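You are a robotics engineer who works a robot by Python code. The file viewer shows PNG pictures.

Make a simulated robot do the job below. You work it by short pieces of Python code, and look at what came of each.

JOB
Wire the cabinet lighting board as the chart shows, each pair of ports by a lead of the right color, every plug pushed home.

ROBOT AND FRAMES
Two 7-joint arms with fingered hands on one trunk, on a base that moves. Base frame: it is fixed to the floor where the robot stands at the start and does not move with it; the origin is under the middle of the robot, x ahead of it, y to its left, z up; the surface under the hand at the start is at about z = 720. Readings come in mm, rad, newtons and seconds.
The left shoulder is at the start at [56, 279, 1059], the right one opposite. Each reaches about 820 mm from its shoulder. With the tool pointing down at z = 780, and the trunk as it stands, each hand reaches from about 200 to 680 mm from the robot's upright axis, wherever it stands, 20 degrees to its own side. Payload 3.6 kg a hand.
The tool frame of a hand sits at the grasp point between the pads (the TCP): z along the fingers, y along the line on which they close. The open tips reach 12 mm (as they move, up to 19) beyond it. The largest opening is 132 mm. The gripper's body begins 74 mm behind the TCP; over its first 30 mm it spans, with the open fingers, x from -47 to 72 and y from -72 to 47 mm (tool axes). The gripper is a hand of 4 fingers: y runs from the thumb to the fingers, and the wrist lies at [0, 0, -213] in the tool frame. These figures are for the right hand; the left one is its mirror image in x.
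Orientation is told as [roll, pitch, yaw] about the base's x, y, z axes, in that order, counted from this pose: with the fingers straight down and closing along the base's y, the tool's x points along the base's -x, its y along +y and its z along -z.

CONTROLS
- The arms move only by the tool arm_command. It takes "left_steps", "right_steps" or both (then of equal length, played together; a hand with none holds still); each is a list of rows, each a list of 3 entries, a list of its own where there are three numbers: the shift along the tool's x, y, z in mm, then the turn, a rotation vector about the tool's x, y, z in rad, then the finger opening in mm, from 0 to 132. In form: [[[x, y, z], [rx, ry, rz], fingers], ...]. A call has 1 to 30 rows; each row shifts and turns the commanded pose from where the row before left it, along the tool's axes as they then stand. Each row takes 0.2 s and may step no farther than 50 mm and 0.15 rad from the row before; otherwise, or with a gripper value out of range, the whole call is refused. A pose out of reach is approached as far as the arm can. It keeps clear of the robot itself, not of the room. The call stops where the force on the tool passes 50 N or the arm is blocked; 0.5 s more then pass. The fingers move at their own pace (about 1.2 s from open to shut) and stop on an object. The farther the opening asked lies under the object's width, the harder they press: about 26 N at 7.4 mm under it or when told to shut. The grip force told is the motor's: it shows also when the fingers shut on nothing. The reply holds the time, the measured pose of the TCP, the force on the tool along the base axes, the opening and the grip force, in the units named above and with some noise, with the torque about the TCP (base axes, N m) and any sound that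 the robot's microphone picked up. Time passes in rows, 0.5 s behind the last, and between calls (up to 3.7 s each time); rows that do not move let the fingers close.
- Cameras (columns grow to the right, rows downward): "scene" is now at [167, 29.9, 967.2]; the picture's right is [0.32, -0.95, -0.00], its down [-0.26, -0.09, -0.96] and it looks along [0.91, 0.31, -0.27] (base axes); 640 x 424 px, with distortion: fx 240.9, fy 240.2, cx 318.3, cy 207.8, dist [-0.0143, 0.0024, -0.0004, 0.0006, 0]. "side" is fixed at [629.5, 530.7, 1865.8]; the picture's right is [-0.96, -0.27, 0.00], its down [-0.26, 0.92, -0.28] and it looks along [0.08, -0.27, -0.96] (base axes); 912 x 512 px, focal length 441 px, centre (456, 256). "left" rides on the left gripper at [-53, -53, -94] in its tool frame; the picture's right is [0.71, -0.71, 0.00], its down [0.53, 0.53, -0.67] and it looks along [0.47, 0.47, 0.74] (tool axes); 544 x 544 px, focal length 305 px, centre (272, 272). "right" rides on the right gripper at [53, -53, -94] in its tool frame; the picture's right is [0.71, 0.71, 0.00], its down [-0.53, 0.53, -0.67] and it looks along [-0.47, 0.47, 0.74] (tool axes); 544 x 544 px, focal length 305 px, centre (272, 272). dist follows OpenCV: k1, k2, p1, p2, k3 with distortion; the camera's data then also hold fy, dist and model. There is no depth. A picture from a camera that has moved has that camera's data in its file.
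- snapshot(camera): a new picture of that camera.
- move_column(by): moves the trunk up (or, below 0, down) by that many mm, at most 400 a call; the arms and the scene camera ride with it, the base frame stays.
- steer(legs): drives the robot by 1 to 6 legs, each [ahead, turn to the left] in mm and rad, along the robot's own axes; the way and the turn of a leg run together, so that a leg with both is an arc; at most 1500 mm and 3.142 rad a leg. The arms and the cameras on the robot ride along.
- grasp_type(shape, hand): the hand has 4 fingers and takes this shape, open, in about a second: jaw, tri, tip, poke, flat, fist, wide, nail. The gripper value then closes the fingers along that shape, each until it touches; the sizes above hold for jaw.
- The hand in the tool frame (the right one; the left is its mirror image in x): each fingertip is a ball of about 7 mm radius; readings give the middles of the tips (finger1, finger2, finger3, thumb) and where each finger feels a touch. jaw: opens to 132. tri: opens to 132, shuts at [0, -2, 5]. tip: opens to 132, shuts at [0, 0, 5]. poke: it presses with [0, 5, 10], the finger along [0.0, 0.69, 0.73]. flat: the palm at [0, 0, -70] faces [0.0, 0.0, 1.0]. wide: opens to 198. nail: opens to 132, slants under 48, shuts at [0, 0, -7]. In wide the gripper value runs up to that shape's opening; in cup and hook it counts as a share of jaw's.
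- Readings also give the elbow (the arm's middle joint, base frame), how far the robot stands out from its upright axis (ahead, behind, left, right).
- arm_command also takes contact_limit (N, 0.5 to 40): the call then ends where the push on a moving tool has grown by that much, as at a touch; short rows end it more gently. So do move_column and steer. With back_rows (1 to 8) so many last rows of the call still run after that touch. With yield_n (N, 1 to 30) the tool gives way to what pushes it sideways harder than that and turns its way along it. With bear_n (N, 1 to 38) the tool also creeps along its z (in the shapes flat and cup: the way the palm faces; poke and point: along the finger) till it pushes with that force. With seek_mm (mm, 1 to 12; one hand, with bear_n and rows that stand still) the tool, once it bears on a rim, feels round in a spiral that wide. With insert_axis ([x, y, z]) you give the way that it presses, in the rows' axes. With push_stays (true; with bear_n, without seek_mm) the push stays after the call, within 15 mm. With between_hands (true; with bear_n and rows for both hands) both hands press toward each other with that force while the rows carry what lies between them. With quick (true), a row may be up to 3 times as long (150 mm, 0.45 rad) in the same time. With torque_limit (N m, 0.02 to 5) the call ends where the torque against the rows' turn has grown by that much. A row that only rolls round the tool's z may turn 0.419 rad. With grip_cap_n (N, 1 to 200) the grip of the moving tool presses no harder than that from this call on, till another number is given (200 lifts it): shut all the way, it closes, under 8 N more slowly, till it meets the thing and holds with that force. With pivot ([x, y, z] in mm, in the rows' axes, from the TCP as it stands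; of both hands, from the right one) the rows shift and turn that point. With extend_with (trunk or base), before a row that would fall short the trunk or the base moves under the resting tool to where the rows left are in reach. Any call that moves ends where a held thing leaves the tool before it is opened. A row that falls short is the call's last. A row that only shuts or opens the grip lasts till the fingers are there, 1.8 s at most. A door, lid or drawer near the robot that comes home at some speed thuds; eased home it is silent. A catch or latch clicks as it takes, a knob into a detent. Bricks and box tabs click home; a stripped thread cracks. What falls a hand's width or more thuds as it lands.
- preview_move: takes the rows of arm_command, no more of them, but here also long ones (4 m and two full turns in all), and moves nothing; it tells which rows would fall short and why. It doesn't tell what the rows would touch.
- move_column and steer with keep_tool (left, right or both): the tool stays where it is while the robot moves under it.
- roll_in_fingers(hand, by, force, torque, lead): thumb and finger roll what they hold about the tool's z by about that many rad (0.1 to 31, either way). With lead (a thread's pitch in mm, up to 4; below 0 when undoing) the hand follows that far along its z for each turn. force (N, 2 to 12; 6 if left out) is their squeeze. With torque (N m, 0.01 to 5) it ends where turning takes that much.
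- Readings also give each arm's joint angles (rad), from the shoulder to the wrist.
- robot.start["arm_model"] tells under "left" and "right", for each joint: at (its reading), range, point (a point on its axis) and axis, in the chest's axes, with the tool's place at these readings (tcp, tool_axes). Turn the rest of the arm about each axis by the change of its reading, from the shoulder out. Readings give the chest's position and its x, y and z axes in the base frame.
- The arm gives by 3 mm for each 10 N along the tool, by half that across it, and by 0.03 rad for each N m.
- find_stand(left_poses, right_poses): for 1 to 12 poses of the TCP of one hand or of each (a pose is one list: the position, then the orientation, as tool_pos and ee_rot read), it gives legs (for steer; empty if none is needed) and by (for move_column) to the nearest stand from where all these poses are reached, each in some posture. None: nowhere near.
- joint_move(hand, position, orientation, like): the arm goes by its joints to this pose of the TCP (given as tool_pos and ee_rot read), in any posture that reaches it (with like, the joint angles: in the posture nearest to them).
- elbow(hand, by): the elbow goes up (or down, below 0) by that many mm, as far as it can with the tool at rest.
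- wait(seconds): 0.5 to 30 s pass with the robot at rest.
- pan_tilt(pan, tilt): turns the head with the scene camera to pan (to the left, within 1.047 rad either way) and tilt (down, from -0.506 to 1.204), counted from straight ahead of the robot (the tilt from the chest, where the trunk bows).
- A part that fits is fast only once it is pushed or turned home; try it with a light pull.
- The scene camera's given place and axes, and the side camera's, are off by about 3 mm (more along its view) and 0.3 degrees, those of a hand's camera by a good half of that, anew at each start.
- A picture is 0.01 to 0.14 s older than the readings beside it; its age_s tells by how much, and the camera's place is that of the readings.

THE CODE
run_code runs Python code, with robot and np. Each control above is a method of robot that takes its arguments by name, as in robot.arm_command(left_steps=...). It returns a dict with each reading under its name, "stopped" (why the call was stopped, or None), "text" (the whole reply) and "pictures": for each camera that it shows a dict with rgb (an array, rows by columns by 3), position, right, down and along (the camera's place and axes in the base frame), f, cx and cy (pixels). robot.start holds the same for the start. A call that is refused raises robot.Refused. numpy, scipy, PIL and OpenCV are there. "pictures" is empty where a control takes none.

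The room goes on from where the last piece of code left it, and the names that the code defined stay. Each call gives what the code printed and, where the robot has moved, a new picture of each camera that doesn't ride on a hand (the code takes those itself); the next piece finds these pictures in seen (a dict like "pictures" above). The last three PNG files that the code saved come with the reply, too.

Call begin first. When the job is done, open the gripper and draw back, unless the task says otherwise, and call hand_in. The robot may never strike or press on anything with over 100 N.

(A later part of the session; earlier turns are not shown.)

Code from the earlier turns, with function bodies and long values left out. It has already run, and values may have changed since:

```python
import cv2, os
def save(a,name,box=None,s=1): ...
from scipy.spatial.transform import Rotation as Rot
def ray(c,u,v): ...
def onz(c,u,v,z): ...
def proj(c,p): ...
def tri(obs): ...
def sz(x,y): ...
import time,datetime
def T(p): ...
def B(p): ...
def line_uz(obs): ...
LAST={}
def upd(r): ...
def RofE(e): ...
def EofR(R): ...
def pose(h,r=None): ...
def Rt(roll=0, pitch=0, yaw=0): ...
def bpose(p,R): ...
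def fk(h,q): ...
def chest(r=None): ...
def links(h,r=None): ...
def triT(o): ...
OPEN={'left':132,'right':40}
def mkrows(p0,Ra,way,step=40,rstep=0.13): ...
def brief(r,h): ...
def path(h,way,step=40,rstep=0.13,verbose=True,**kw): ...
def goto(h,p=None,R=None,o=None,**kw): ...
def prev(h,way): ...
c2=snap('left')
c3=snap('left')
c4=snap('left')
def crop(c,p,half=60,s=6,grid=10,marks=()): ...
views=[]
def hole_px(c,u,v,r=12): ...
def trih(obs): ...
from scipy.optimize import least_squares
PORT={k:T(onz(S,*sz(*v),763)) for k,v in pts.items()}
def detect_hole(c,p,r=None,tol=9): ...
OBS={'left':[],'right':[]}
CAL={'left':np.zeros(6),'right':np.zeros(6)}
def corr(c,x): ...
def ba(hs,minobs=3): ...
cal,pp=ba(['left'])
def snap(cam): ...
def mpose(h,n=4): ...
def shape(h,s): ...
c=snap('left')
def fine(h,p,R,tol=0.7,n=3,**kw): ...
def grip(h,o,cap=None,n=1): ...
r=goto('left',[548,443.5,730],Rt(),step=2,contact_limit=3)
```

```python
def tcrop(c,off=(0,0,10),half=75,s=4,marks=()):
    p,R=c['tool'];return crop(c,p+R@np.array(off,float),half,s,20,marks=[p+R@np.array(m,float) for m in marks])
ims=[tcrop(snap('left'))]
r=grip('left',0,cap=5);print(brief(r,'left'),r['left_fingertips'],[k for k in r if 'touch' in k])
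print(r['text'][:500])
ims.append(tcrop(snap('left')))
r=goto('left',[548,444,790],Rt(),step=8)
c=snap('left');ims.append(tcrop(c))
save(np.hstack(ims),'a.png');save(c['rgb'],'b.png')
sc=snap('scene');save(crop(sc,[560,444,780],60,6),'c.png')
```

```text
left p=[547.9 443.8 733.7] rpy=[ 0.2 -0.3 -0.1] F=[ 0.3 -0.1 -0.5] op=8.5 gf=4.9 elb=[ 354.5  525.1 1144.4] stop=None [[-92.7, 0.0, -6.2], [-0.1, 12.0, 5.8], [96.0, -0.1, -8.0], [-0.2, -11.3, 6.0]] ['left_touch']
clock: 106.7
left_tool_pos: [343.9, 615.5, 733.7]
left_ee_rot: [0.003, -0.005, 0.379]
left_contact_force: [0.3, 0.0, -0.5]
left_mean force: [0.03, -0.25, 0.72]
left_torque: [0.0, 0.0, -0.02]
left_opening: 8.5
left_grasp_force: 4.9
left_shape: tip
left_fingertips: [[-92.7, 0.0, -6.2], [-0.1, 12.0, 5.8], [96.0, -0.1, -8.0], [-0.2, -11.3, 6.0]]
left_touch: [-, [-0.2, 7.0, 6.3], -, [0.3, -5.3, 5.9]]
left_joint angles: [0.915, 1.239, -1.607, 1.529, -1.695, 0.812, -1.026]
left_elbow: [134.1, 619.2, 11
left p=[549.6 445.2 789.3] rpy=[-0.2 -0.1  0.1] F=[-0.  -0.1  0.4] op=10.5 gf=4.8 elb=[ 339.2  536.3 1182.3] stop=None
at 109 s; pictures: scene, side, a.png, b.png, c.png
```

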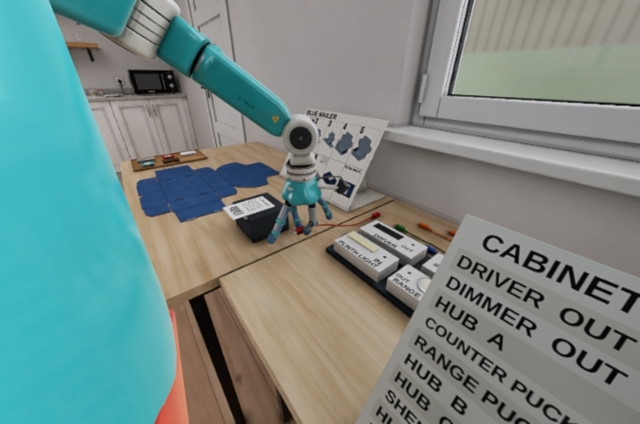

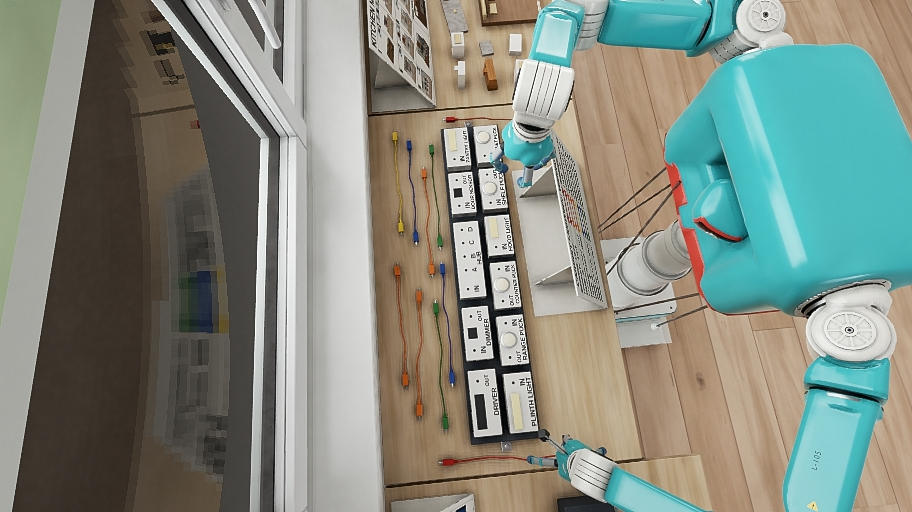

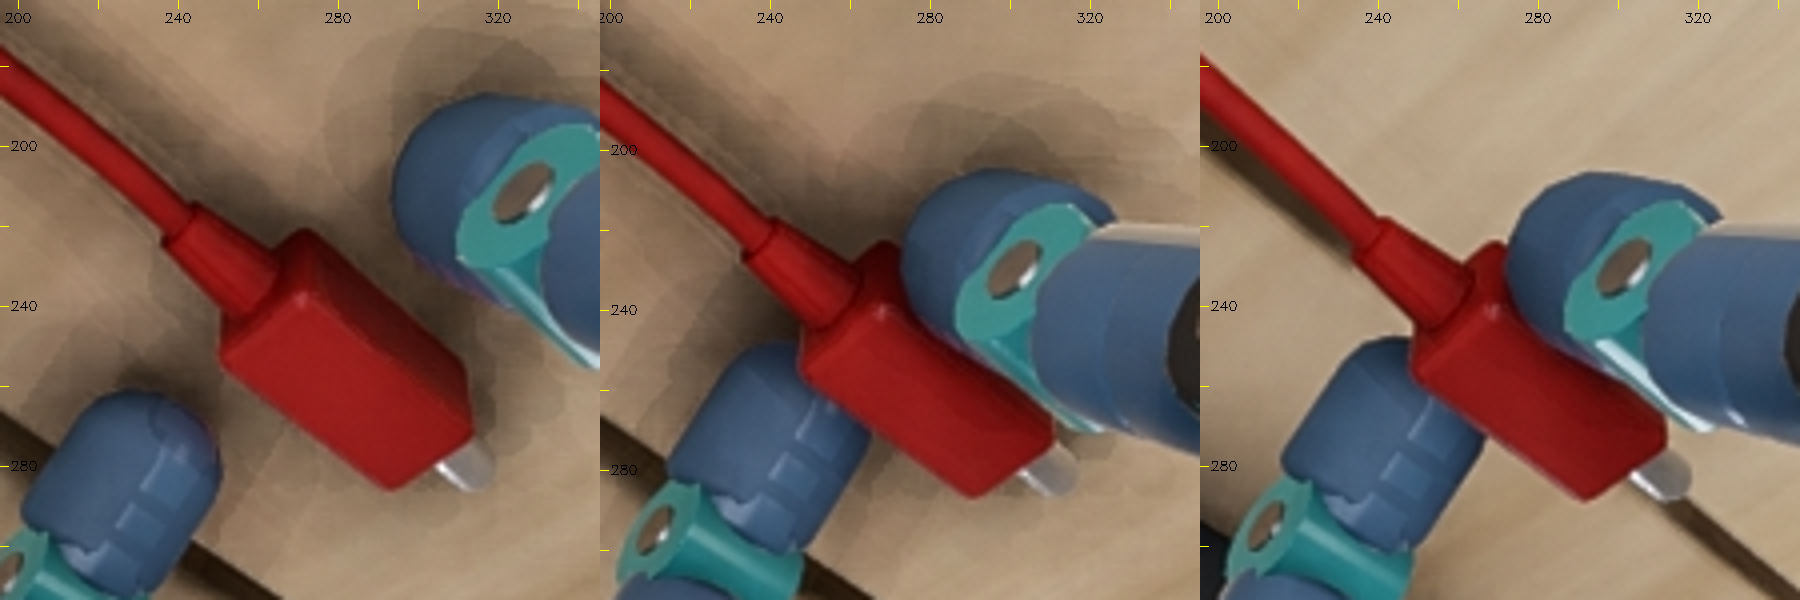

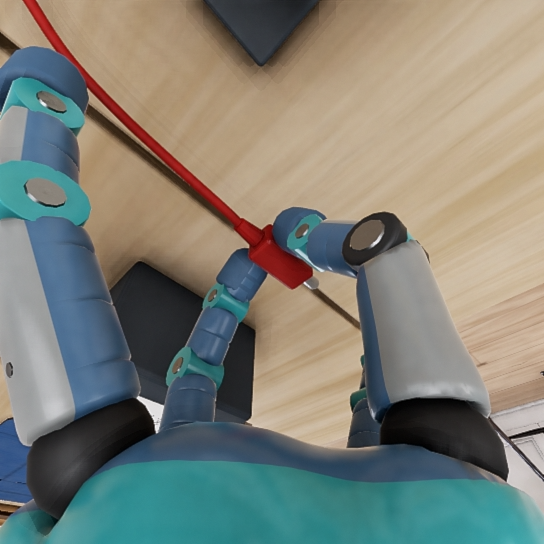

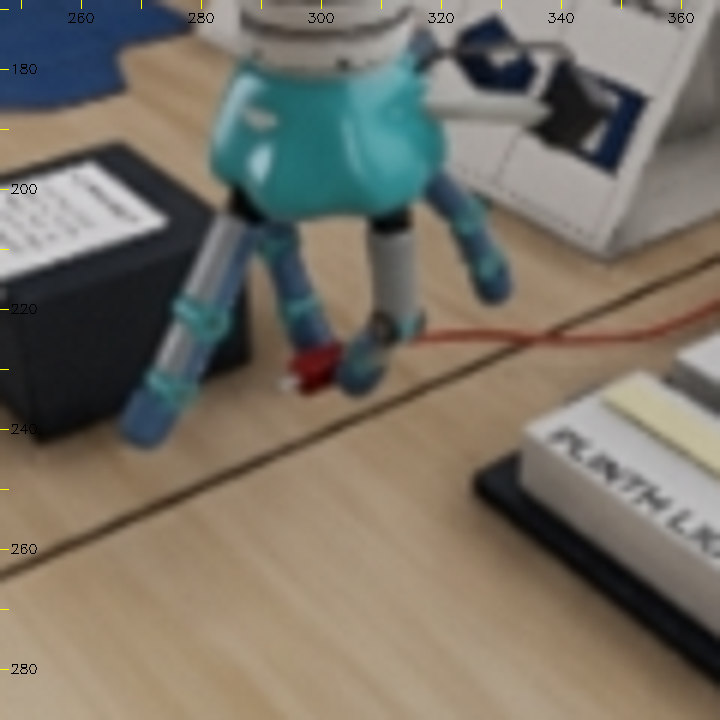

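```python
r=grip('left',0,cap=1,n=4);print(brief(r,'left'),r.get('left_touch'))
ims=[tcrop(snap('left'))]
r=goto('left',[560,444,790],Rt(0,20,0),step=8,rstep=0.05);print(r.get('left_touch'))
ims.append(tcrop(snap('left')))
sc=snap('scene');ims.append(cv2.resize(crop(sc,[560,444,780],60,5),(600,600)))
save(np.hstack(ims),'a.png')
```

```text
left p=[547.9 444.1 790.4] rpy=[-0.1 -0.1  0.1] F=[-0.1  0.1 -0.7] op=9.6 gf=1.3 elb=[ 339.2  536.3 1182.3] stop=None [None, [0.1, 6.8, 6.7], None, [0.0, -6.3, 5.8]]
left p=[560.2 445.2 788.8] rpy=[-0.  20.5 -0.1] F=[-0.3  0.3  0.7] op=9.5 gf=0.7 elb=[ 398.2  492.6 1152.6] stop=None
[None, [-0.6, 6.6, 5.8], None, [-0.2, -6.0, 6.0]]
at 112 s; pictures: scene, side, a.png
```

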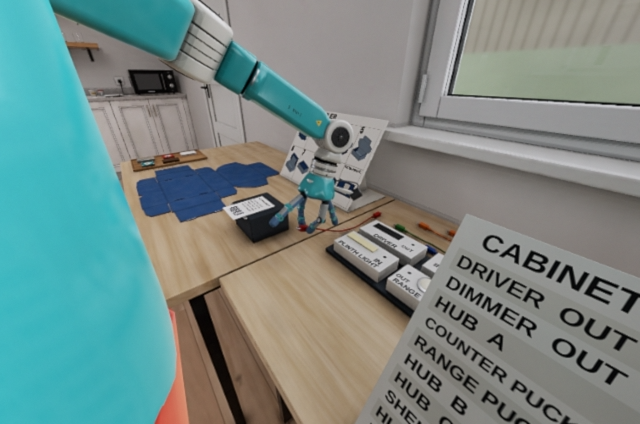

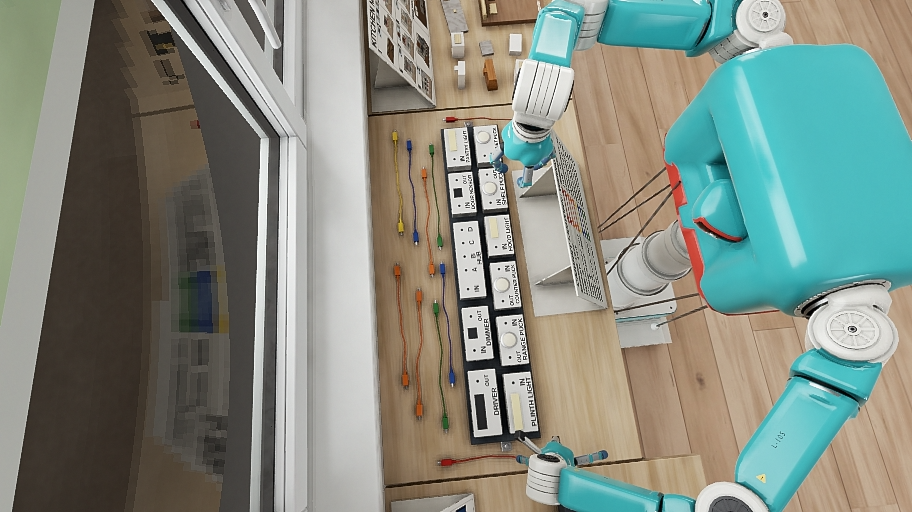

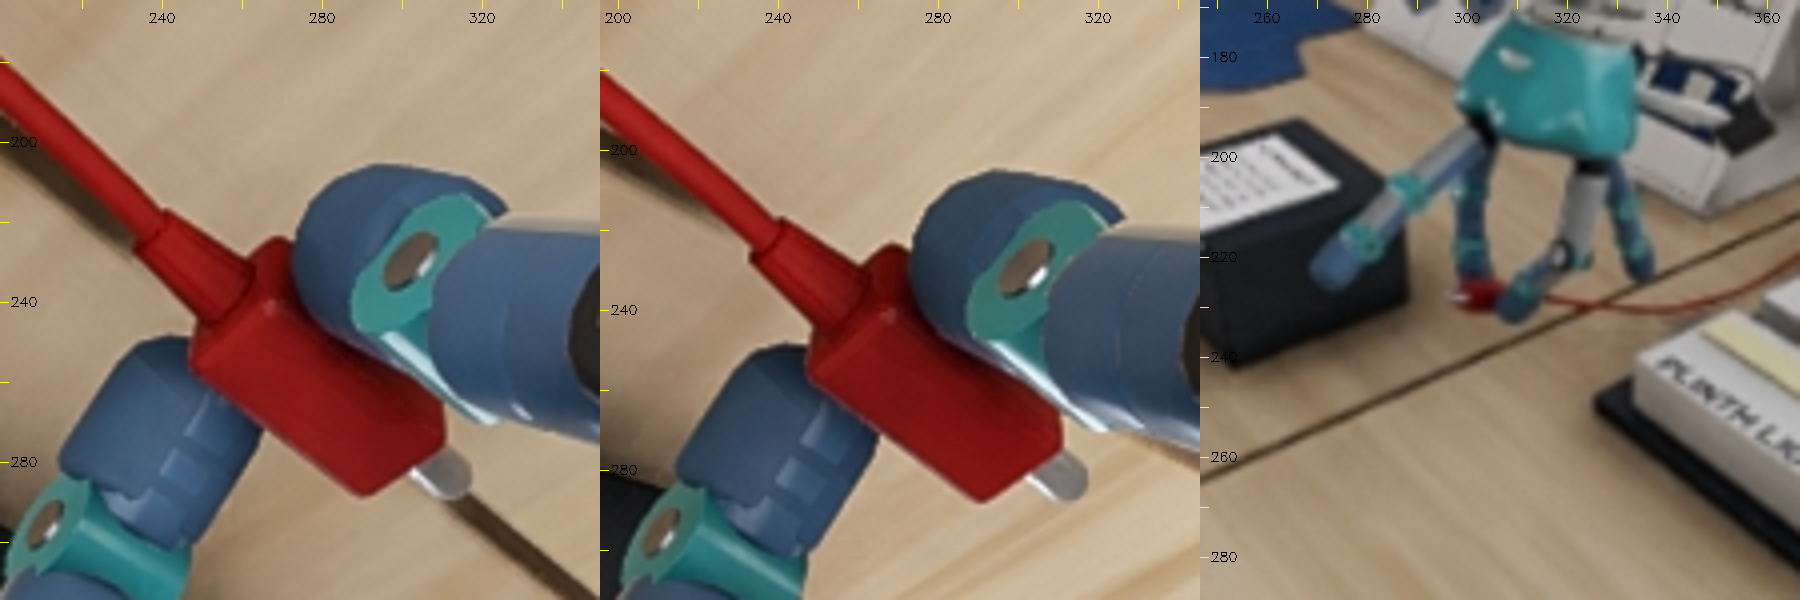

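```python
from scipy.spatial import ConvexHull
r=grip('left',0,cap=4,n=2)
goto('left',[560,444,795],Rt(0,0,0),step=8,rstep=0.07)
def hsv(rgb):
    H=cv2.cvtColor(rgb,cv2.COLOR_RGB2HSV).astype(float);return H[...,0],H[...,1]/255,H[...,2]
def cmask(rgb,col):
    h,s,v=hsv(rgb)
    if col=='red': return ((h<5)|(h>170))&(s>0.55)&(v>30)
    if col=='orange': return (h>=4)&(h<17)&(s>0.68)&(v>45)
    if col=='yellow': return (h>=20)&(h<34)&(s>0.6)&(v>50)
    if col=='green': return (h>=45)&(h<78)&(s>0.42)&(v>20)
    if col=='blue': return (h>=107)&(h<125)&(s>0.66)&(v>30)
def fmask(rgb):
    h,s,v=hsv(rgb);return (h>80)&(h<125)&(s>0.2)&(v>55)
e_=1.0
BODY=np.array([[sx*(13-e_*(k!=0)*.75),sy*(6.5-e_*(k!=1)*.75),sz_*(6.5-e_*(k!=2)*.75)] for sx in(1,-1) for sy in(1,-1) for sz_ in(1,-1) for k in range(3)])
an=np.linspace(0,2*np.pi,12,endpoint=False)
TAIL=np.array([[-13,3.5*np.cos(a),3.5*np.sin(a)] for a in an]+[[-23,2.6*np.cos(a),2.6*np.sin(a)] for a in an])
PIN=np.array([[13,2.75*np.cos(a),2.75*np.sin(a)] for a in an]+[[20.5,2.75*np.cos(a),2.75*np.sin(a)] for a in an]+[[22.3,1.8*np.cos(a),1.8*np.sin(a)] for a in an]+[[23,0,0]])
CORD=np.array([[-23,4*np.cos(a),4*np.sin(a)] for a in an]+[[-70,16*np.cos(a),16*np.sin(a)] for a in an])
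def projs(c,Pts):
    q=Pts-c['position'];z=np.maximum(q@c['along'],5)
    return np.stack([c['cx']+c['f']*(q@c['right'])/z,c['cy']+c.get('fy',c['f'])*(q@c['down'])/z],1)
def hullsd(pp,X):
    E=ConvexHull(pp).equations;return (X@E[:,:2].T+E[:,2]).max(1)
def prep(c,col,p,Q,margin=16):
    m=cmask(c['rgb'],col);fm=fmask(c['rgb'])&~m
    fm=cv2.dilate(fm.astype(np.uint8),np.ones((3,3)))>0
    pp=projs(c,np.vstack([BODY,TAIL])@Q.T+p)
    x0,y0=np.maximum(pp.min(0)-margin,0).astype(int);x1,y1=np.minimum(pp.max(0)+margin,c['rgb'].shape[1]-1).astype(int)
    yy,xx=np.mgrid[y0:y1,x0:x1];X=np.stack([xx.ravel()+.5,yy.ravel()+.5],1)
    M=m[y0:y1,x0:x1].ravel();W=~(fm[y0:y1,x0:x1].ravel()&~M)
    sb=hullsd(projs(c,BODY@Q.T+p),X);st=hullsd(projs(c,TAIL@Q.T+p),X);sc_=hullsd(projs(c,CORD@Q.T+p),X)
    W&=~((sc_<0)&(np.minimum(sb,st)>0.5)&M)
    W&=np.minimum(sb,st)<margin
    return X[W],M[W].astype(float)
def fitplug(cs,col,fun,x0,prior=None,sched=((4,22),(2,12),(0.8,6))):
    x=np.array(x0,float);x00=x.copy()
    for sig,mg in sched:
        p,Q=fun(x);D=[prep(c,col,p,Q,mg) for c in cs]
        def f(x):
            p,Q=fun(x);out=[]
            for c,(X,M) in zip(cs,D):
                if len(X)==0: continue
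                sd=np.minimum(hullsd(projs(c,BODY@Q.T+p),X),hullsd(projs(c,TAIL@Q.T+p),X))
                out.append(1/(1+np.exp(np.clip(sd/sig*1.5,-30,30)))-M)
            if prior is not None: out.append((x-x00)/np.array(prior)*2)
            return np.concatenate(out)
        s=least_squares(f,x,diff_step=None,x_scale=1.0,max_nfev=25);x=s.x
    return x,2*s.cost/max(1,sum(M.sum() for X,M in D))
def overlay(c,p,Q,half=60,s=4,marks=()):
    x,y=proj(c,p);x0,y0=int(x-half),int(y-half)
    a=crop(c,p,half,s,20,marks=marks)
    for G,colr in((BODY,(0,255,255)),(TAIL,(0,255,255)),(PIN,(255,0,255))):
        pp=projs(c,G@Q.T+p);hh=pp[ConvexHull(pp).vertices]
        cv2.polylines(a,[((hh-[x0,y0])*s).round().astype(np.int32)],True,colr,1,cv2.LINE_AA)
    return a
def inhand_pose(x):  # tool frame: centre xyz, pitch (0: pin along +x, 90: along +z), yaw, roll (deg)
    return np.array(x[:3]),(Rot.from_euler('y',-x[3],degrees=True)*Rot.from_euler('z',x[4],degrees=True)*Rot.from_euler('x',x[5],degrees=True)).as_matrix()
def camtool(c):
    # camera in the tool frame, nominal mount (free of reading noise)
    h=c['hand'];d=dict(c);d.update(MOUNT[h]);return corr(d,CAL[h])
def mount(cs):
    A=[];Pp=[]
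    for c in cs:
        p,R=c['tool'];Pp.append(R.T@(c['position']-p));A.append(R.T@np.array([c['right'],c['down'],c['along']]).T)
    A=Rot.from_matrix(A).mean().as_matrix()
    return {'position':np.mean(Pp,0),'right':A[:,0],'down':A[:,1],'along':A[:,2]}
MOUNT={'left':mount(views)};print({k:np.round(v,3).tolist() for k,v in MOUNT['left'].items()})
_snap=snap
def snap(cam):
    c=_snap(cam);c['hand']=cam;return c
def inhand(h,col,x0,c=None):
    c=c or snap(h);ct=camtool(c)
    t=LAST.get(h+'_touch');x0=list(x0)
    if t and t[1] and t[3]: x0[1]=(t[1][1]+t[3][1])/4
    x,cost=fitplug([ct],col,inhand_pose,x0,prior=[15,0.3,15,60,2,1.5])
    p,Q=inhand_pose(x)
    pc=np.array([0,x[1],5.8]);rel=Q.T@(pc-p)
    print('in hand',np.round(x,1).tolist(),'cost %.3f'%cost,'pinch in plug',rel,'tip',p+23*Q[:,0])
    return x,overlay(ct,p,Q)
t0=time.time()
IH,im=inhand('left','red',[6,0,6,0,0,0]);print(time.time()-t0)
save(im,'a.png',s=1.5)
```

```text
left p=[559.4 444.8 794.9] rpy=[-0.1 -0.2 -0. ] F=[-0.4 -0.   0.2] op=9.8 gf=3.8 elb=[ 342.2  536.3 1179.1] stop=None
{'position': [-53.219, -53.444, -93.422], 'right': [0.707, -0.707, -0.0], 'down': [0.526, 0.526, -0.668], 'along': [0.472, 0.472, 0.744]}
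in hand [6.5, 0.2, 3.5, 2.3, 0.3, 0.3] cost 0.042 pinch in plug [-6.4  0.   2.6] tip [29.5  0.3  4.4]
2.471266508102417
at 115 s; pictures: scene, side, a.png
```

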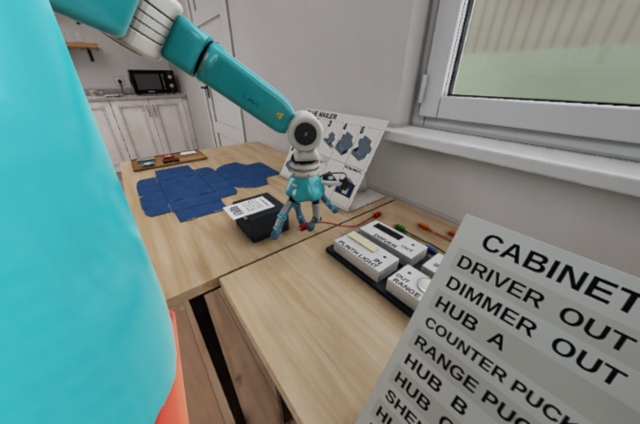

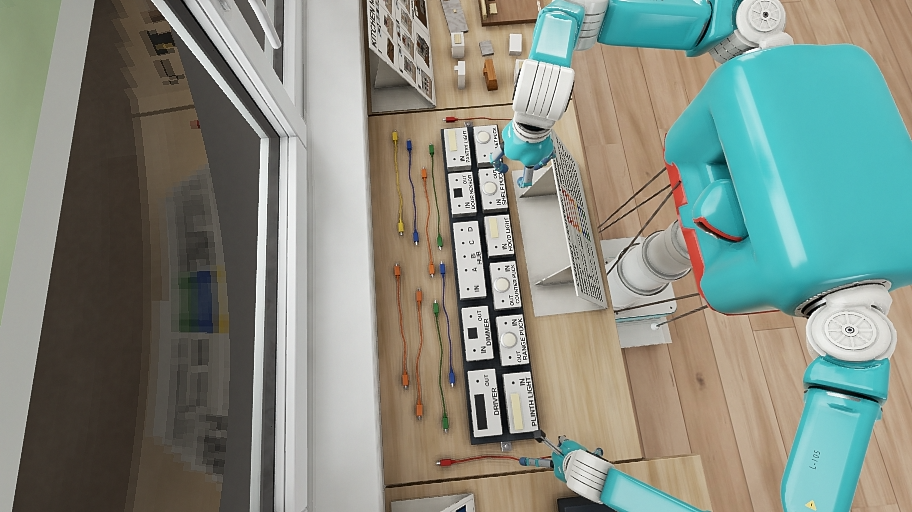

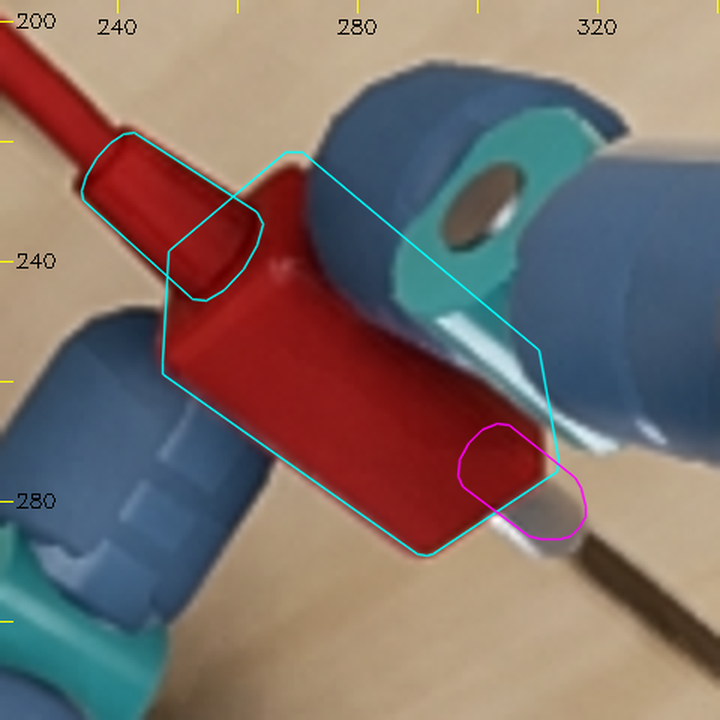

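```python
def mkmodel(L,Wd,Ht,e,tl,r1,r2,pl_=10,pr=2.6):
    global BODY,TAIL,PIN,CORD
    BODY=np.array([[sx*(L/2-e*(k!=0)),sy*(Wd/2-e*(k!=1)),sz_*(Ht/2-e*(k!=2))] for sx in(1,-1) for sy in(1,-1) for sz_ in(1,-1) for k in range(3)])
    TAIL=np.array([[-L/2,r1*np.cos(a),r1*np.sin(a)] for a in an]+[[-L/2-tl,r2*np.cos(a),r2*np.sin(a)] for a in an])
    PIN=np.array([[L/2,pr*np.cos(a),pr*np.sin(a)] for a in an]+[[L/2+pl_-2.5,pr*np.cos(a),pr*np.sin(a)] for a in an]+[[L/2+pl_-.7,1.7*np.cos(a),1.7*np.sin(a)] for a in an]+[[L/2+pl_,0,0]])
def tab_pose(x):
    return np.array([x[0],x[1],x[3] if len(x)>3 else 726.2]),Rot.from_euler('z',x[2],degrees=True).as_matrix()
cs=[corr(c,CAL['left']) for c in (c2,c3,c4)]
xs=[fitplug([c],'red',tab_pose,[542,444,180])[0] for c in cs];print(xs)
D=[prep(c,'red',*tab_pose(x),6) for c,x in zip(cs,xs)]
def f(y):
    mkmodel(*y[:7]);out=[]
    for i,(c,(X,M)) in enumerate(zip(cs,D)):
        p,Q=tab_pose([*y[7+3*i:10+3*i],720+y[2]/2])
        sd=np.minimum(hullsd(projs(c,BODY@Q.T+p),X),hullsd(projs(c,TAIL@Q.T+p),X))
        out.append(1/(1+np.exp(np.clip(sd/.5,-30,30)))-M)
    return np.concatenate(out)
s=least_squares(f,np.concatenate([[26,13,13,.75,10,3.5,2.6]]+xs));print(np.round(s.x,2).tolist())
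mkmodel(*s.x[:7])
save(np.hstack([overlay(c,*tab_pose([*s.x[7+3*i:10+3*i],720+s.x[2]/2]),half=60,s=5) for i,c in enumerate(cs)]),'a.png')
```

```text
[array([540.6, 445.2, 179. ]), array([539.9, 443.6, 179.2]), array([541.9, 445.9, 179.2])]
[26.38, 13.06, 12.92, 1.47, 10.38, 4.02, 2.71, 540.47, 445.09, 179.0, 539.63, 443.65, 179.18, 541.79, 445.74, 179.15]
at 115 s; pictures: a.png
```

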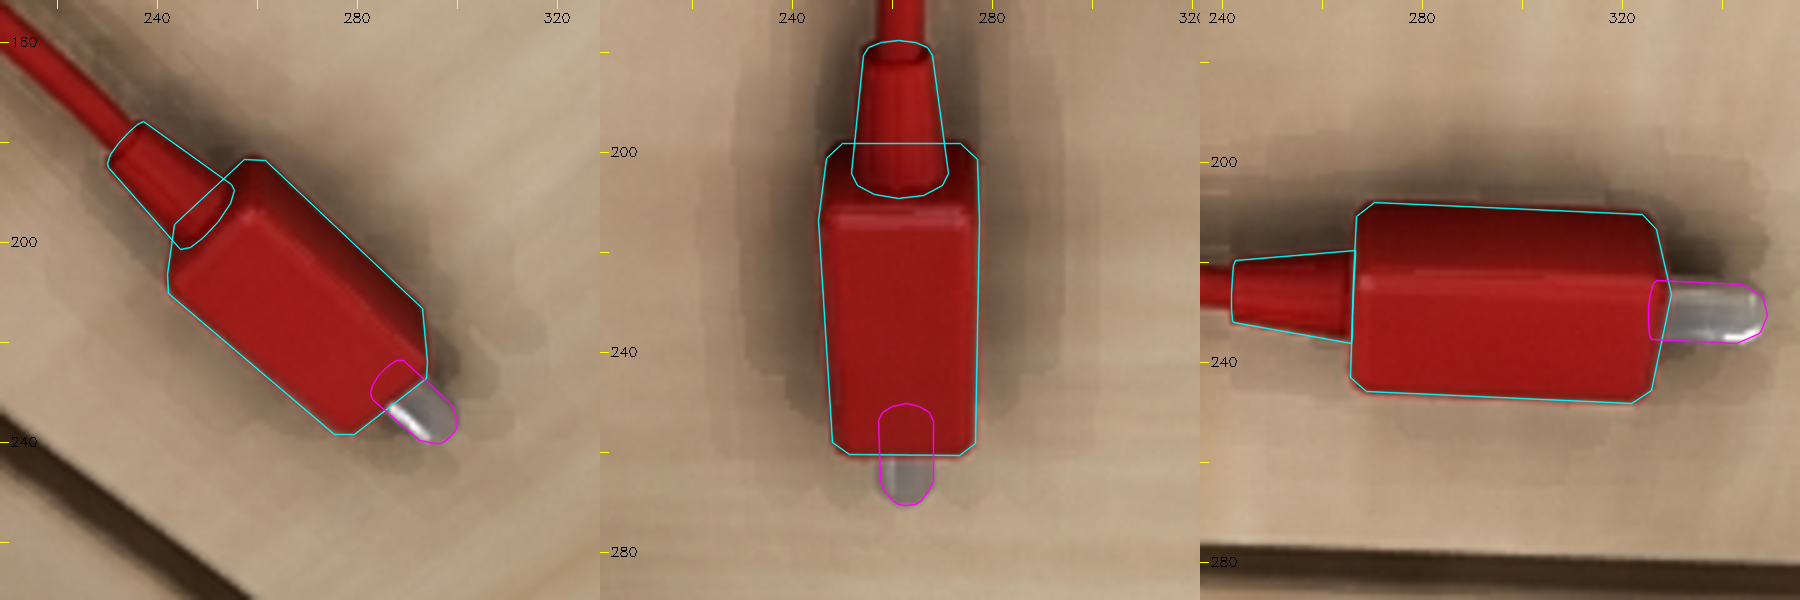

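```python
mkmodel(26.2,13,13,1.4,10.2,4,2.7)
THUMB={'left':np.array([(271,228),(275,215),(290,205),(310,206),(326,218),(420,205),(420,300),(352,277),(322,273),(312,268),(300,259),(283,250),(274,240)])}
def prep(c,col,p,Q,margin=16):
    m=cmask(c['rgb'],col)
    if c.get('occ') is not None: fm=c['occ']&~m
    else:
        fm=fmask(c['rgb'])&~m
        fm=cv2.dilate(fm.astype(np.uint8),np.ones((3,3)))>0
    pp=projs(c,np.vstack([BODY,TAIL])@Q.T+p)
    x0,y0=np.maximum(pp.min(0)-margin,0).astype(int);x1,y1=np.minimum(pp.max(0)+margin,c['rgb'].shape[1]-1).astype(int)
    yy,xx=np.mgrid[y0:y1,x0:x1];X=np.stack([xx.ravel()+.5,yy.ravel()+.5],1)
    M=m[y0:y1,x0:x1].ravel();W=~(fm[y0:y1,x0:x1].ravel()&~M)
    if len(X)==0: return X,M.astype(float)
    sb=hullsd(projs(c,BODY@Q.T+p),X);st=hullsd(projs(c,TAIL@Q.T+p),X);sc_=hullsd(projs(c,CORD@Q.T+p),X)
    W&=~((sc_<0)&(np.minimum(sb,st)>0.5)&M)
    W&=np.minimum(sb,st)<margin
    return X[W],M[W].astype(float)
def thumbmask(h):
    m=np.zeros((544,544),np.uint8);cv2.fillPoly(m,[THUMB[h].astype(np.int32)],1)
    return cv2.dilate(m,np.ones((5,5)))>0
def inhand(h,col,x0,c=None,quiet=False):
    c=c or snap(h);ct=camtool(c);ct['occ']=thumbmask(h)
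    t=LAST.get(h+'_touch');x0=list(x0)
    x0[1]=0
    x,cost=fitplug([ct],col,inhand_pose,x0,prior=[15,0.3,15,60,2,1.5])
    p,Q=inhand_pose(x)
    pc=np.array([0,x[1],5.8]);rel=Q.T@(pc-p)
    if not quiet: print('in hand',np.round(x,1).tolist(),'cost %.3f'%cost,'pinch in plug',rel,'tip',p+23*Q[:,0],'touch',t)
    return x,overlay(ct,p,Q)
IH,im=inhand('left','red',[6,0,6,0,0,0])
save(im,'a.png',s=1.2)
# top-down mosaic of the module tops
def ortho(cs,u0,u1,v0,v1,z,s=3):
    uu,vv=np.meshgrid(np.arange(u1,u0,-1/s),np.arange(v1,v0,-1/s),indexing='ij')
    Pts=np.stack([uu.ravel(),vv.ravel(),np.full(uu.size,z)],1);outs=[]
    for c in cs:
        q=projs(c,Pts).astype(np.float32)-.5
        outs.append(cv2.remap(c['rgb'],q[:,0].reshape(uu.shape),q[:,1].reshape(uu.shape),cv2.INTER_LINEAR))
    a=np.median(outs,0).astype(np.uint8) if len(outs)>1 else outs[0]
    a=a.copy()
    for g in range(int(u0//20+1)*20,int(u1),20):
        Y=int((u1-g)*s);cv2.line(a,(0,Y),(10,Y),(255,0,0),1);cv2.putText(a,str(g),(12,Y+4),0,.4,(255,0,0),1)
    for g in range(int(v0//20+1)*20,int(v1),20):
        X=int((v1-g)*s);cv2.line(a,(X,0),(X,10),(255,0,0),1);cv2.putText(a,str(g),(X-12,22),0,.4,(255,0,0),1)
    return a
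cv=[corr(v,CAL['left']) for v in views]
save(np.hstack([ortho([cv[i]],570,780,160,420,765.5,2.5) for i in (1,4)]),'b.png')
for nm,i,px in [('plinth FL',4,(153,241)),('plinth FR',4,(330,241)),('plinth FR',1,(393,64)),('plinth FL',0,(275,142)),('driver BR',3,(307,77)),('driver BR',2,(189,120)),('driver FR',2,(307,122)),('plinth BR',1,(270,57))]:
    print(nm,onz(cv[i],*px,765.5))
```

```text
in hand [6.5, 0.1, 3.0, 1.1, 0.3, 0.4] cost 0.028 pinch in plug [-6.4  0.1  2.9] tip [29.5  0.3  3.4] touch [None, [0.0, 6.3, 4.9], None, [0.2, -6.2, 5.3]]
plinth FL [597.8 389.5 765.5]
plinth FR [598.  254.8 765.5]
plinth FR [598.5 253.7 765.5]
plinth FL [596.9 389.  765.5]
driver BR [749.8 243.4 765.5]
driver BR [739.1 230.8 765.5]
driver FR [682.2 231.4 765.5]
plinth BR [661.9 250.5 765.5]
at 115 s; pictures: a.png, b.png
```

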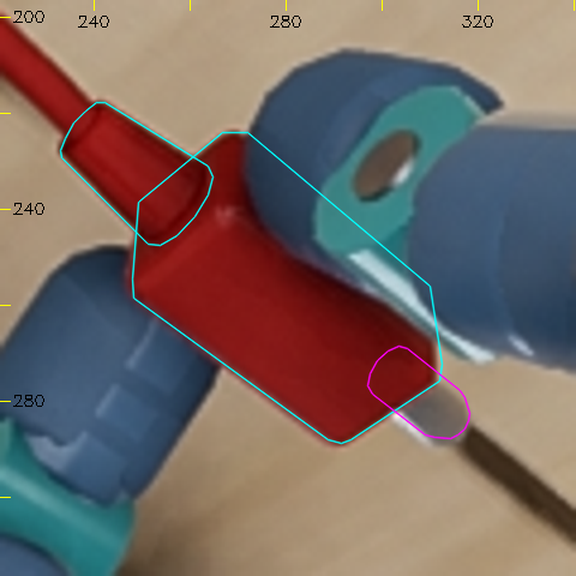

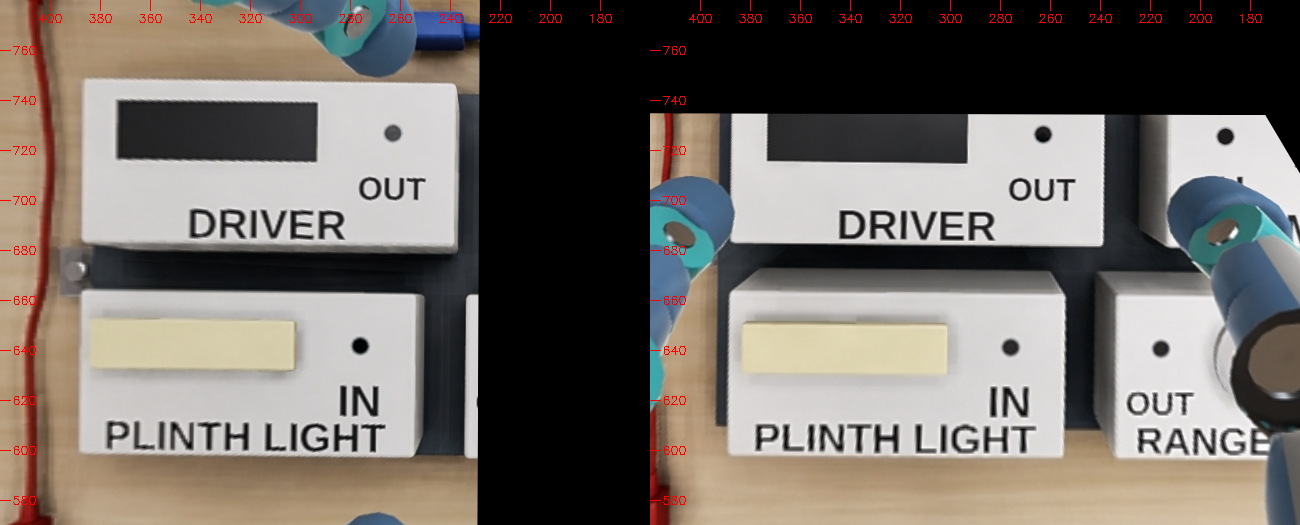

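```python
goto('left',[548,444,742],Rt(),step=15)
fine('left',[548,444,734.5],Rt())
grip('left',28)
c=snap('left');x,cost=fitplug([c],'red',lambda x:tab_pose([*x,728]),[541,444,180]);print(x,cost)
fine('left',[x[0],x[1],733.6],Rt(0,0,x[2]-180))
r=grip('left',0,cap=4);print(r['left_touch'])
goto('left',[545,444,790],Rt(),step=12)
IH,im=inhand('left','red',[0,0,6,0,0,0])
goto('left',[577,372,790],Rt(),step=20)
fine('left',[578,372,780],Rt())
c=snap('left')
save(np.hstack([im,cv2.resize(c['rgb'],(480,480))]),'a.png')
```

```text
left p=[549.4 442.4 741.6] rpy=[-0.2 -0.1 -0. ] F=[-0.1  0.7  0. ] op=9.8 gf=3.5 elb=[ 352.5  525.7 1155. ] stop=None
[541.5 445.1 180.2] 0.021842521404366256
[None, [0.4, 9.5, 8.8], None, [-0.2, -6.3, 5.9]]
left p=[542.9 443.6 788.4] rpy=[0.5 0.1 0.1] F=[ 1.  -0.7 -0.3] op=10.0 gf=4.5 elb=[ 341.   537.9 1185.1] stop=None
in hand [-0.8, 0.3, 2.3, 2.9, 1.6, -0.1] cost 0.036 pinch in plug [ 1.  -0.   3.4] tip [22.2  0.9  3.5] touch [None, [0.5, 7.0, 5.1], None, [0.5, -5.4, 4.6]]
left p=[579.7 372.7 791.3] rpy=[-0.  -0.1  0. ] F=[ 0.5  0.4 -0.1] op=10.0 gf=3.9 elb=[ 381.7  507.4 1167.5] stop=None
at 135 s; pictures: scene, side, a.png
```

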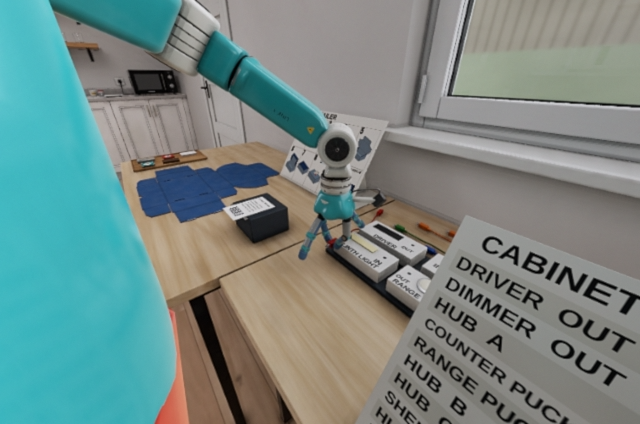

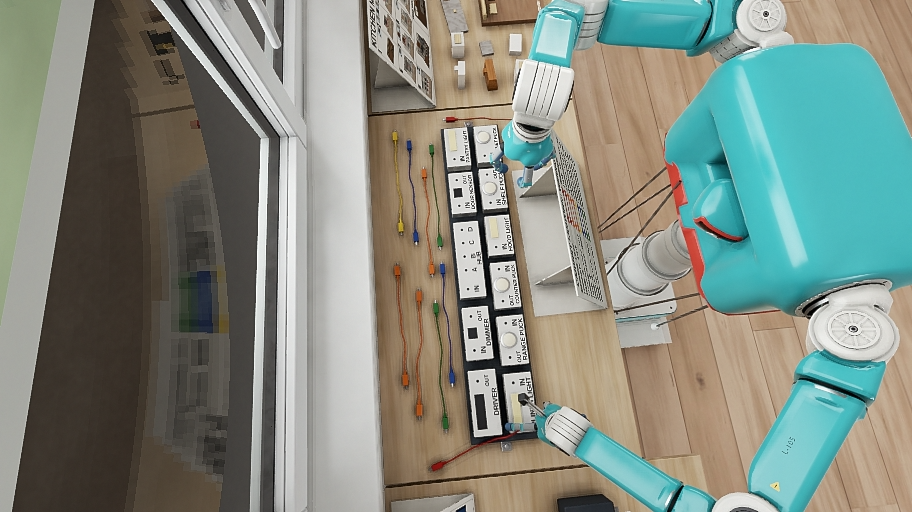

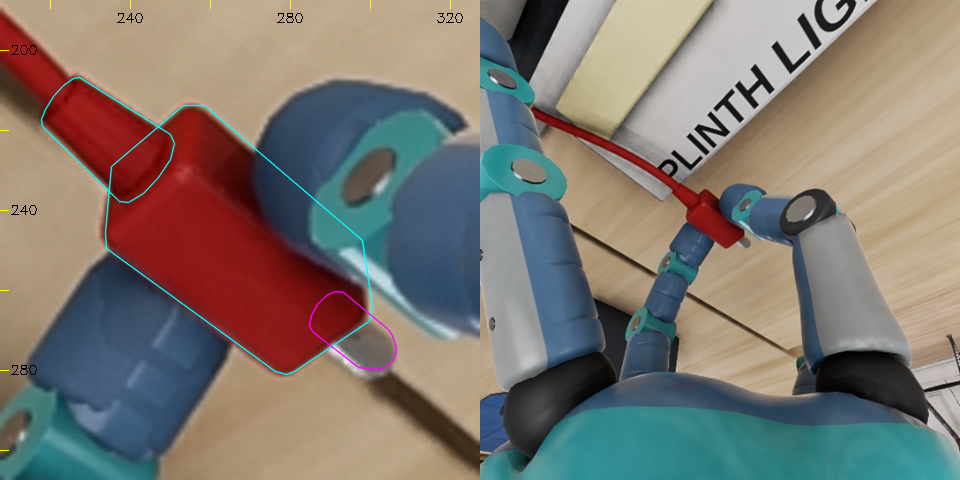

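```python
PZ=5.5
def tcp_for(Pw,R): return np.array(Pw,float)-R@np.array([0,0,PZ])
ims=[]
for th,al in [(0,0),(15,3),(30,6),(45,10)]:
    t=np.radians(th);d=20
    Pw=np.array([597.8-d*np.cos(t)-3*np.sin(t),372,764.5-d*np.sin(t)+3*np.cos(t)])
    R=Rt(0,-al,0)
    r=goto('left',tcp_for(Pw,R),R,step=1.5,rstep=0.03,contact_limit=10)
    r=upd(robot.wait(seconds=1));print(' F',T(r['left_contact_force']),r['left_torque'])
    IH,im=inhand('left','red',[IH[0],0,IH[2],max(IH[3],th-al-10),0,0]);ims.append(im)
    if r['stopped']: break
save(np.hstack(ims),'a.png',s=.9)
sc=snap('scene');save(crop(sc,[580,372,780],50,6),'c.png')
```

```text
left p=[578.2 372.2 773.3] rpy=[-0.1  0.  -0.1] F=[-0.3 -0.1 -0.2] op=10.0 gf=4.4 elb=[ 385.3  507.4 1156.9] stop=None
 F [ 0.8 -0.3 -0.5] [0.01, -0.01, -0.01]
in hand [-0.9, 0.3, 2.3, 4.5, 1.3, -0.2] cost 0.034 pinch in plug [ 1.2 -0.   3.4] tip [22.   0.8  4.1] touch [None, [0.2, 7.7, 5.2], None, [0.4, -6.1, 5.7]]
left p=[577.6 372.1 768.1] rpy=[-0.2 -2.9  0.4] F=[0.3 0.2 1.1] op=10.0 gf=4.3 elb=[ 379.9  511.6 1155.5] stop=None
 F [-0.2  0.3  0.3] [0.02, 0.0, 0.01]
in hand [-1.1, 0.2, 2.0, 9.3, 0.1, -0.0] cost 0.032 pinch in plug [ 1.7 -0.   3.5] tip [21.6  0.2  5.7] touch [None, [0.4, 7.9, 5.5], None, [0.3, -5.1, 5.6]]
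left p=[576.9 372.9 762.1] rpy=[-0.1 -6.1  0. ] F=[ 0.1 -0.2  0.6] op=10.0 gf=4.0 elb=[ 376.6  512.6 1153.8] stop=None
 F [-0.7  0.7  1.8] [0.02, 0.01, -0.03]
in hand [-1.4, 0.2, 1.3, 21.8, 0.1, 0.1] cost 0.029 pinch in plug [ 3.  -0.   3.7] tip [19.9  0.2  9.8] touch [None, [0.8, 8.3, 5.8], None, [-0.1, -5.1, 4.8]]
left p=[581.5 371.9 758.8] rpy=[  0.3 -10.   -0.1] F=[-1.1 -0.1  0.2] op=10.0 gf=4.0 elb=[ 370.1  512.3 1153.9] stop=None
 F [ 0.1  0.4 -0.1] [0.03, -0.06, -0.03]
in hand [-1.2, 0.1, 1.1, 34.9, -0.2, 0.1] cost 0.023 pinch in plug [3.7 0.  3.1] tip [17.7 -0.  14.3] touch [None, [-0.2, 7.2, 5.0], None, [0.0, -4.4, 5.5]]
at 145 s; pictures: scene, side, a.png, c.png
```

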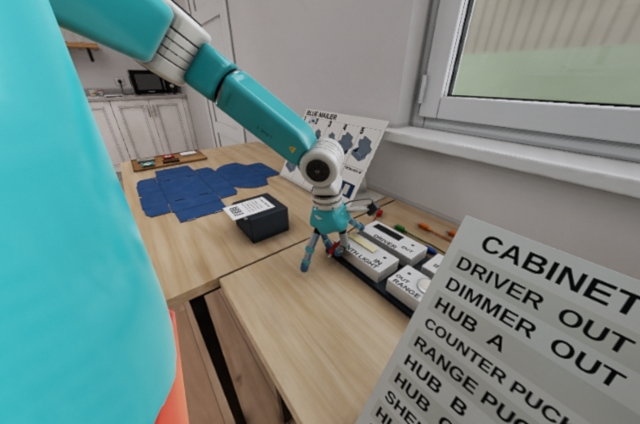

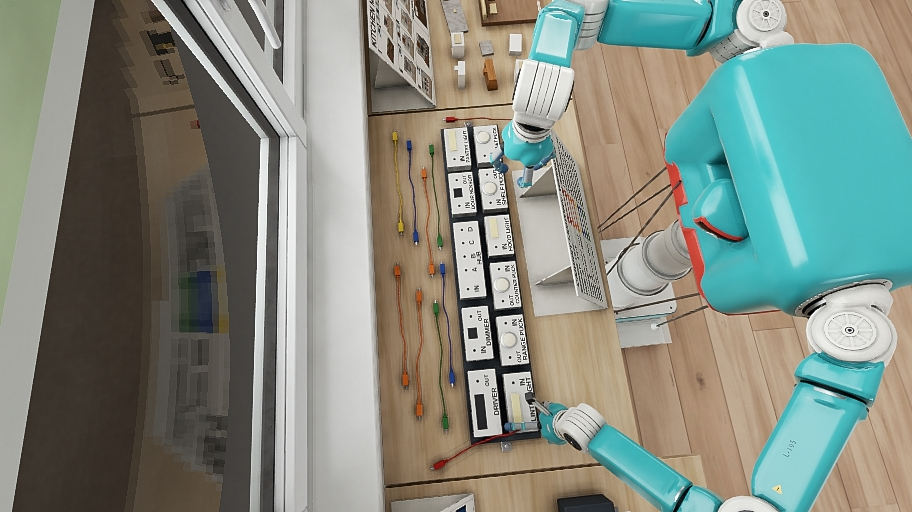

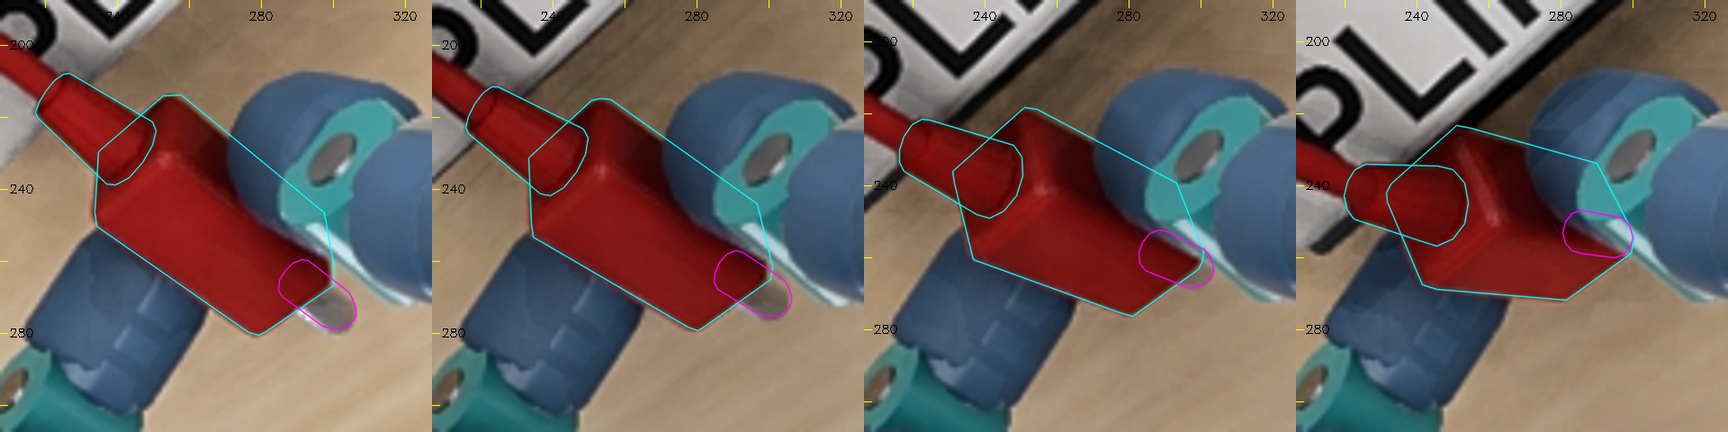

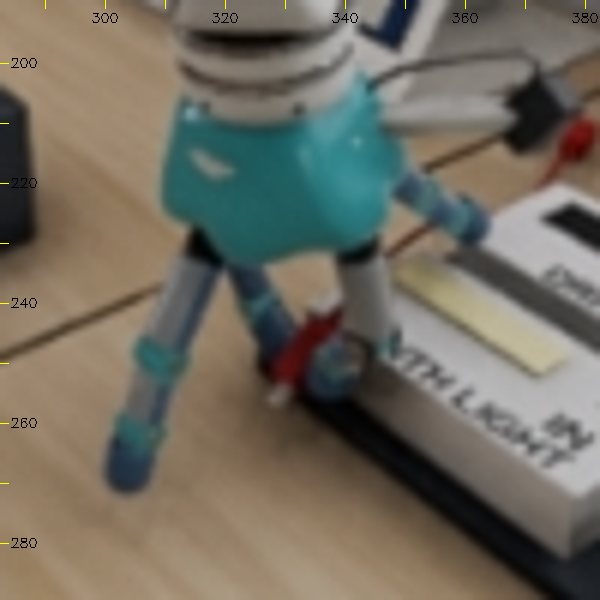

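```python
ims=[]
for du,dz,al,g in [(-13.5,-13,8,45),(-11.5,-12,6,55),(-10,-11.5,5,62),(-9,-11.5,5,68)]:
    Pw=np.array([597.8+du,372,764.5+dz]);R=Rt(0,-al,0)
    r=goto('left',tcp_for(Pw,R),R,step=1.0,rstep=0.03,contact_limit=8)
    r=upd(robot.wait(seconds=1));print(' F',r['left_mean force'] if 'left_mean force' in r else T(r['left_contact_force']),r['left_torque'],r['left_fingertips'])
    IH,im=inhand('left','red',[IH[0],0,IH[2],g,0,0]);ims.append(im)
    if r['stopped']: break
save(np.hstack(ims),'a.png',s=.9)
```

```text
left p=[583.  373.1 756.1] rpy=[ 0.2 -8.1  0.4] F=[-2.8 -0.4  0.6] op=9.9 gf=3.8 elb=[ 373.8  512.7 1148.1] stop=None
 F [-2.16, -1.21, 0.14] [0.01, -0.01, 0.01] [[-88.7, 0.2, -3.4], [-0.4, 12.0, 5.1], [83.2, 0.3, -0.7], [0.4, -9.8, 5.4]]
in hand [-0.2, 0.1, 1.5, 41.6, 0.5, 0.3] cost 0.027 pinch in plug [ 3.  -0.   3.1] tip [17.   0.3 16.8] touch [None, [0.9, 7.3, 5.3], None, [0.1, -6.0, 5.1]]
left p=[585.9 371.7 759.4] rpy=[-0.3 -5.8 -0.1] F=[-4.   0.6 -1.2] op=9.8 gf=4.3 elb=[ 378.5  507.9 1149.2] stop=None
 F [-3.23, -0.94, -0.69] [0.02, -0.01, 0.01] [[-88.7, 0.2, -3.4], [-0.4, 12.0, 5.1], [83.2, 0.3, -0.7], [0.4, -9.8, 5.4]]
in hand [0.7, 0.2, 1.9, 46.4, -0.7, 0.7] cost 0.038 pinch in plug [2.4 0.1 3.3] tip [16.6 -0.1 18.5] touch [None, [0.2, 7.4, 4.3], None, [-0.2, -4.9, 5.1]]
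left p=[587.6 370.5 759.1] rpy=[-0.1 -5.3 -0.1] F=[-1.7 -0.5 -0.5] op=9.1 gf=4.0 elb=[ 382.3  505.6 1150.6] stop=None
 F [-1.61, 0.0, -0.52] [0.0, 0.0, -0.02] [[-88.7, 0.2, -3.4], [0.7, 10.8, 4.5], [83.2, 0.3, -0.7], [-0.3, -8.9, 4.9]]
in hand [1.2, 0.1, 2.2, 62.5, -1.7, 0.6] cost 0.053 pinch in plug [2.7 0.1 2.7] tip [11.8 -0.5 22.6] touch [None, [-0.1, 6.9, 4.9], None, [0.3, -6.0, 4.4]]
left p=[588.5 373.7 756.8] rpy=[ 0.2 -4.7 -0.2] F=[-2.4 -0.8 -0.6] op=9.1 gf=3.8 elb=[ 383.6  505.4 1151.3] stop=None
 F [-1.24, -0.97, -0.52] [0.01, 0.03, 0.01] [[-88.7, 0.2, -3.4], [0.7, 10.8, 4.5], [83.2, 0.3, -0.7], [-0.3, -8.9, 4.9]]
in hand [1.8, 0.1, 2.4, 64.1, -0.5, -0.0] cost 0.062 pinch in plug [2.2 0.  3.1] tip [11.8 -0.1 23.1] touch [None, [-0.3, 6.8, 5.2], None, [0.5, -5.8, 4.5]]
at 153 s; pictures: scene, side, a.png
```

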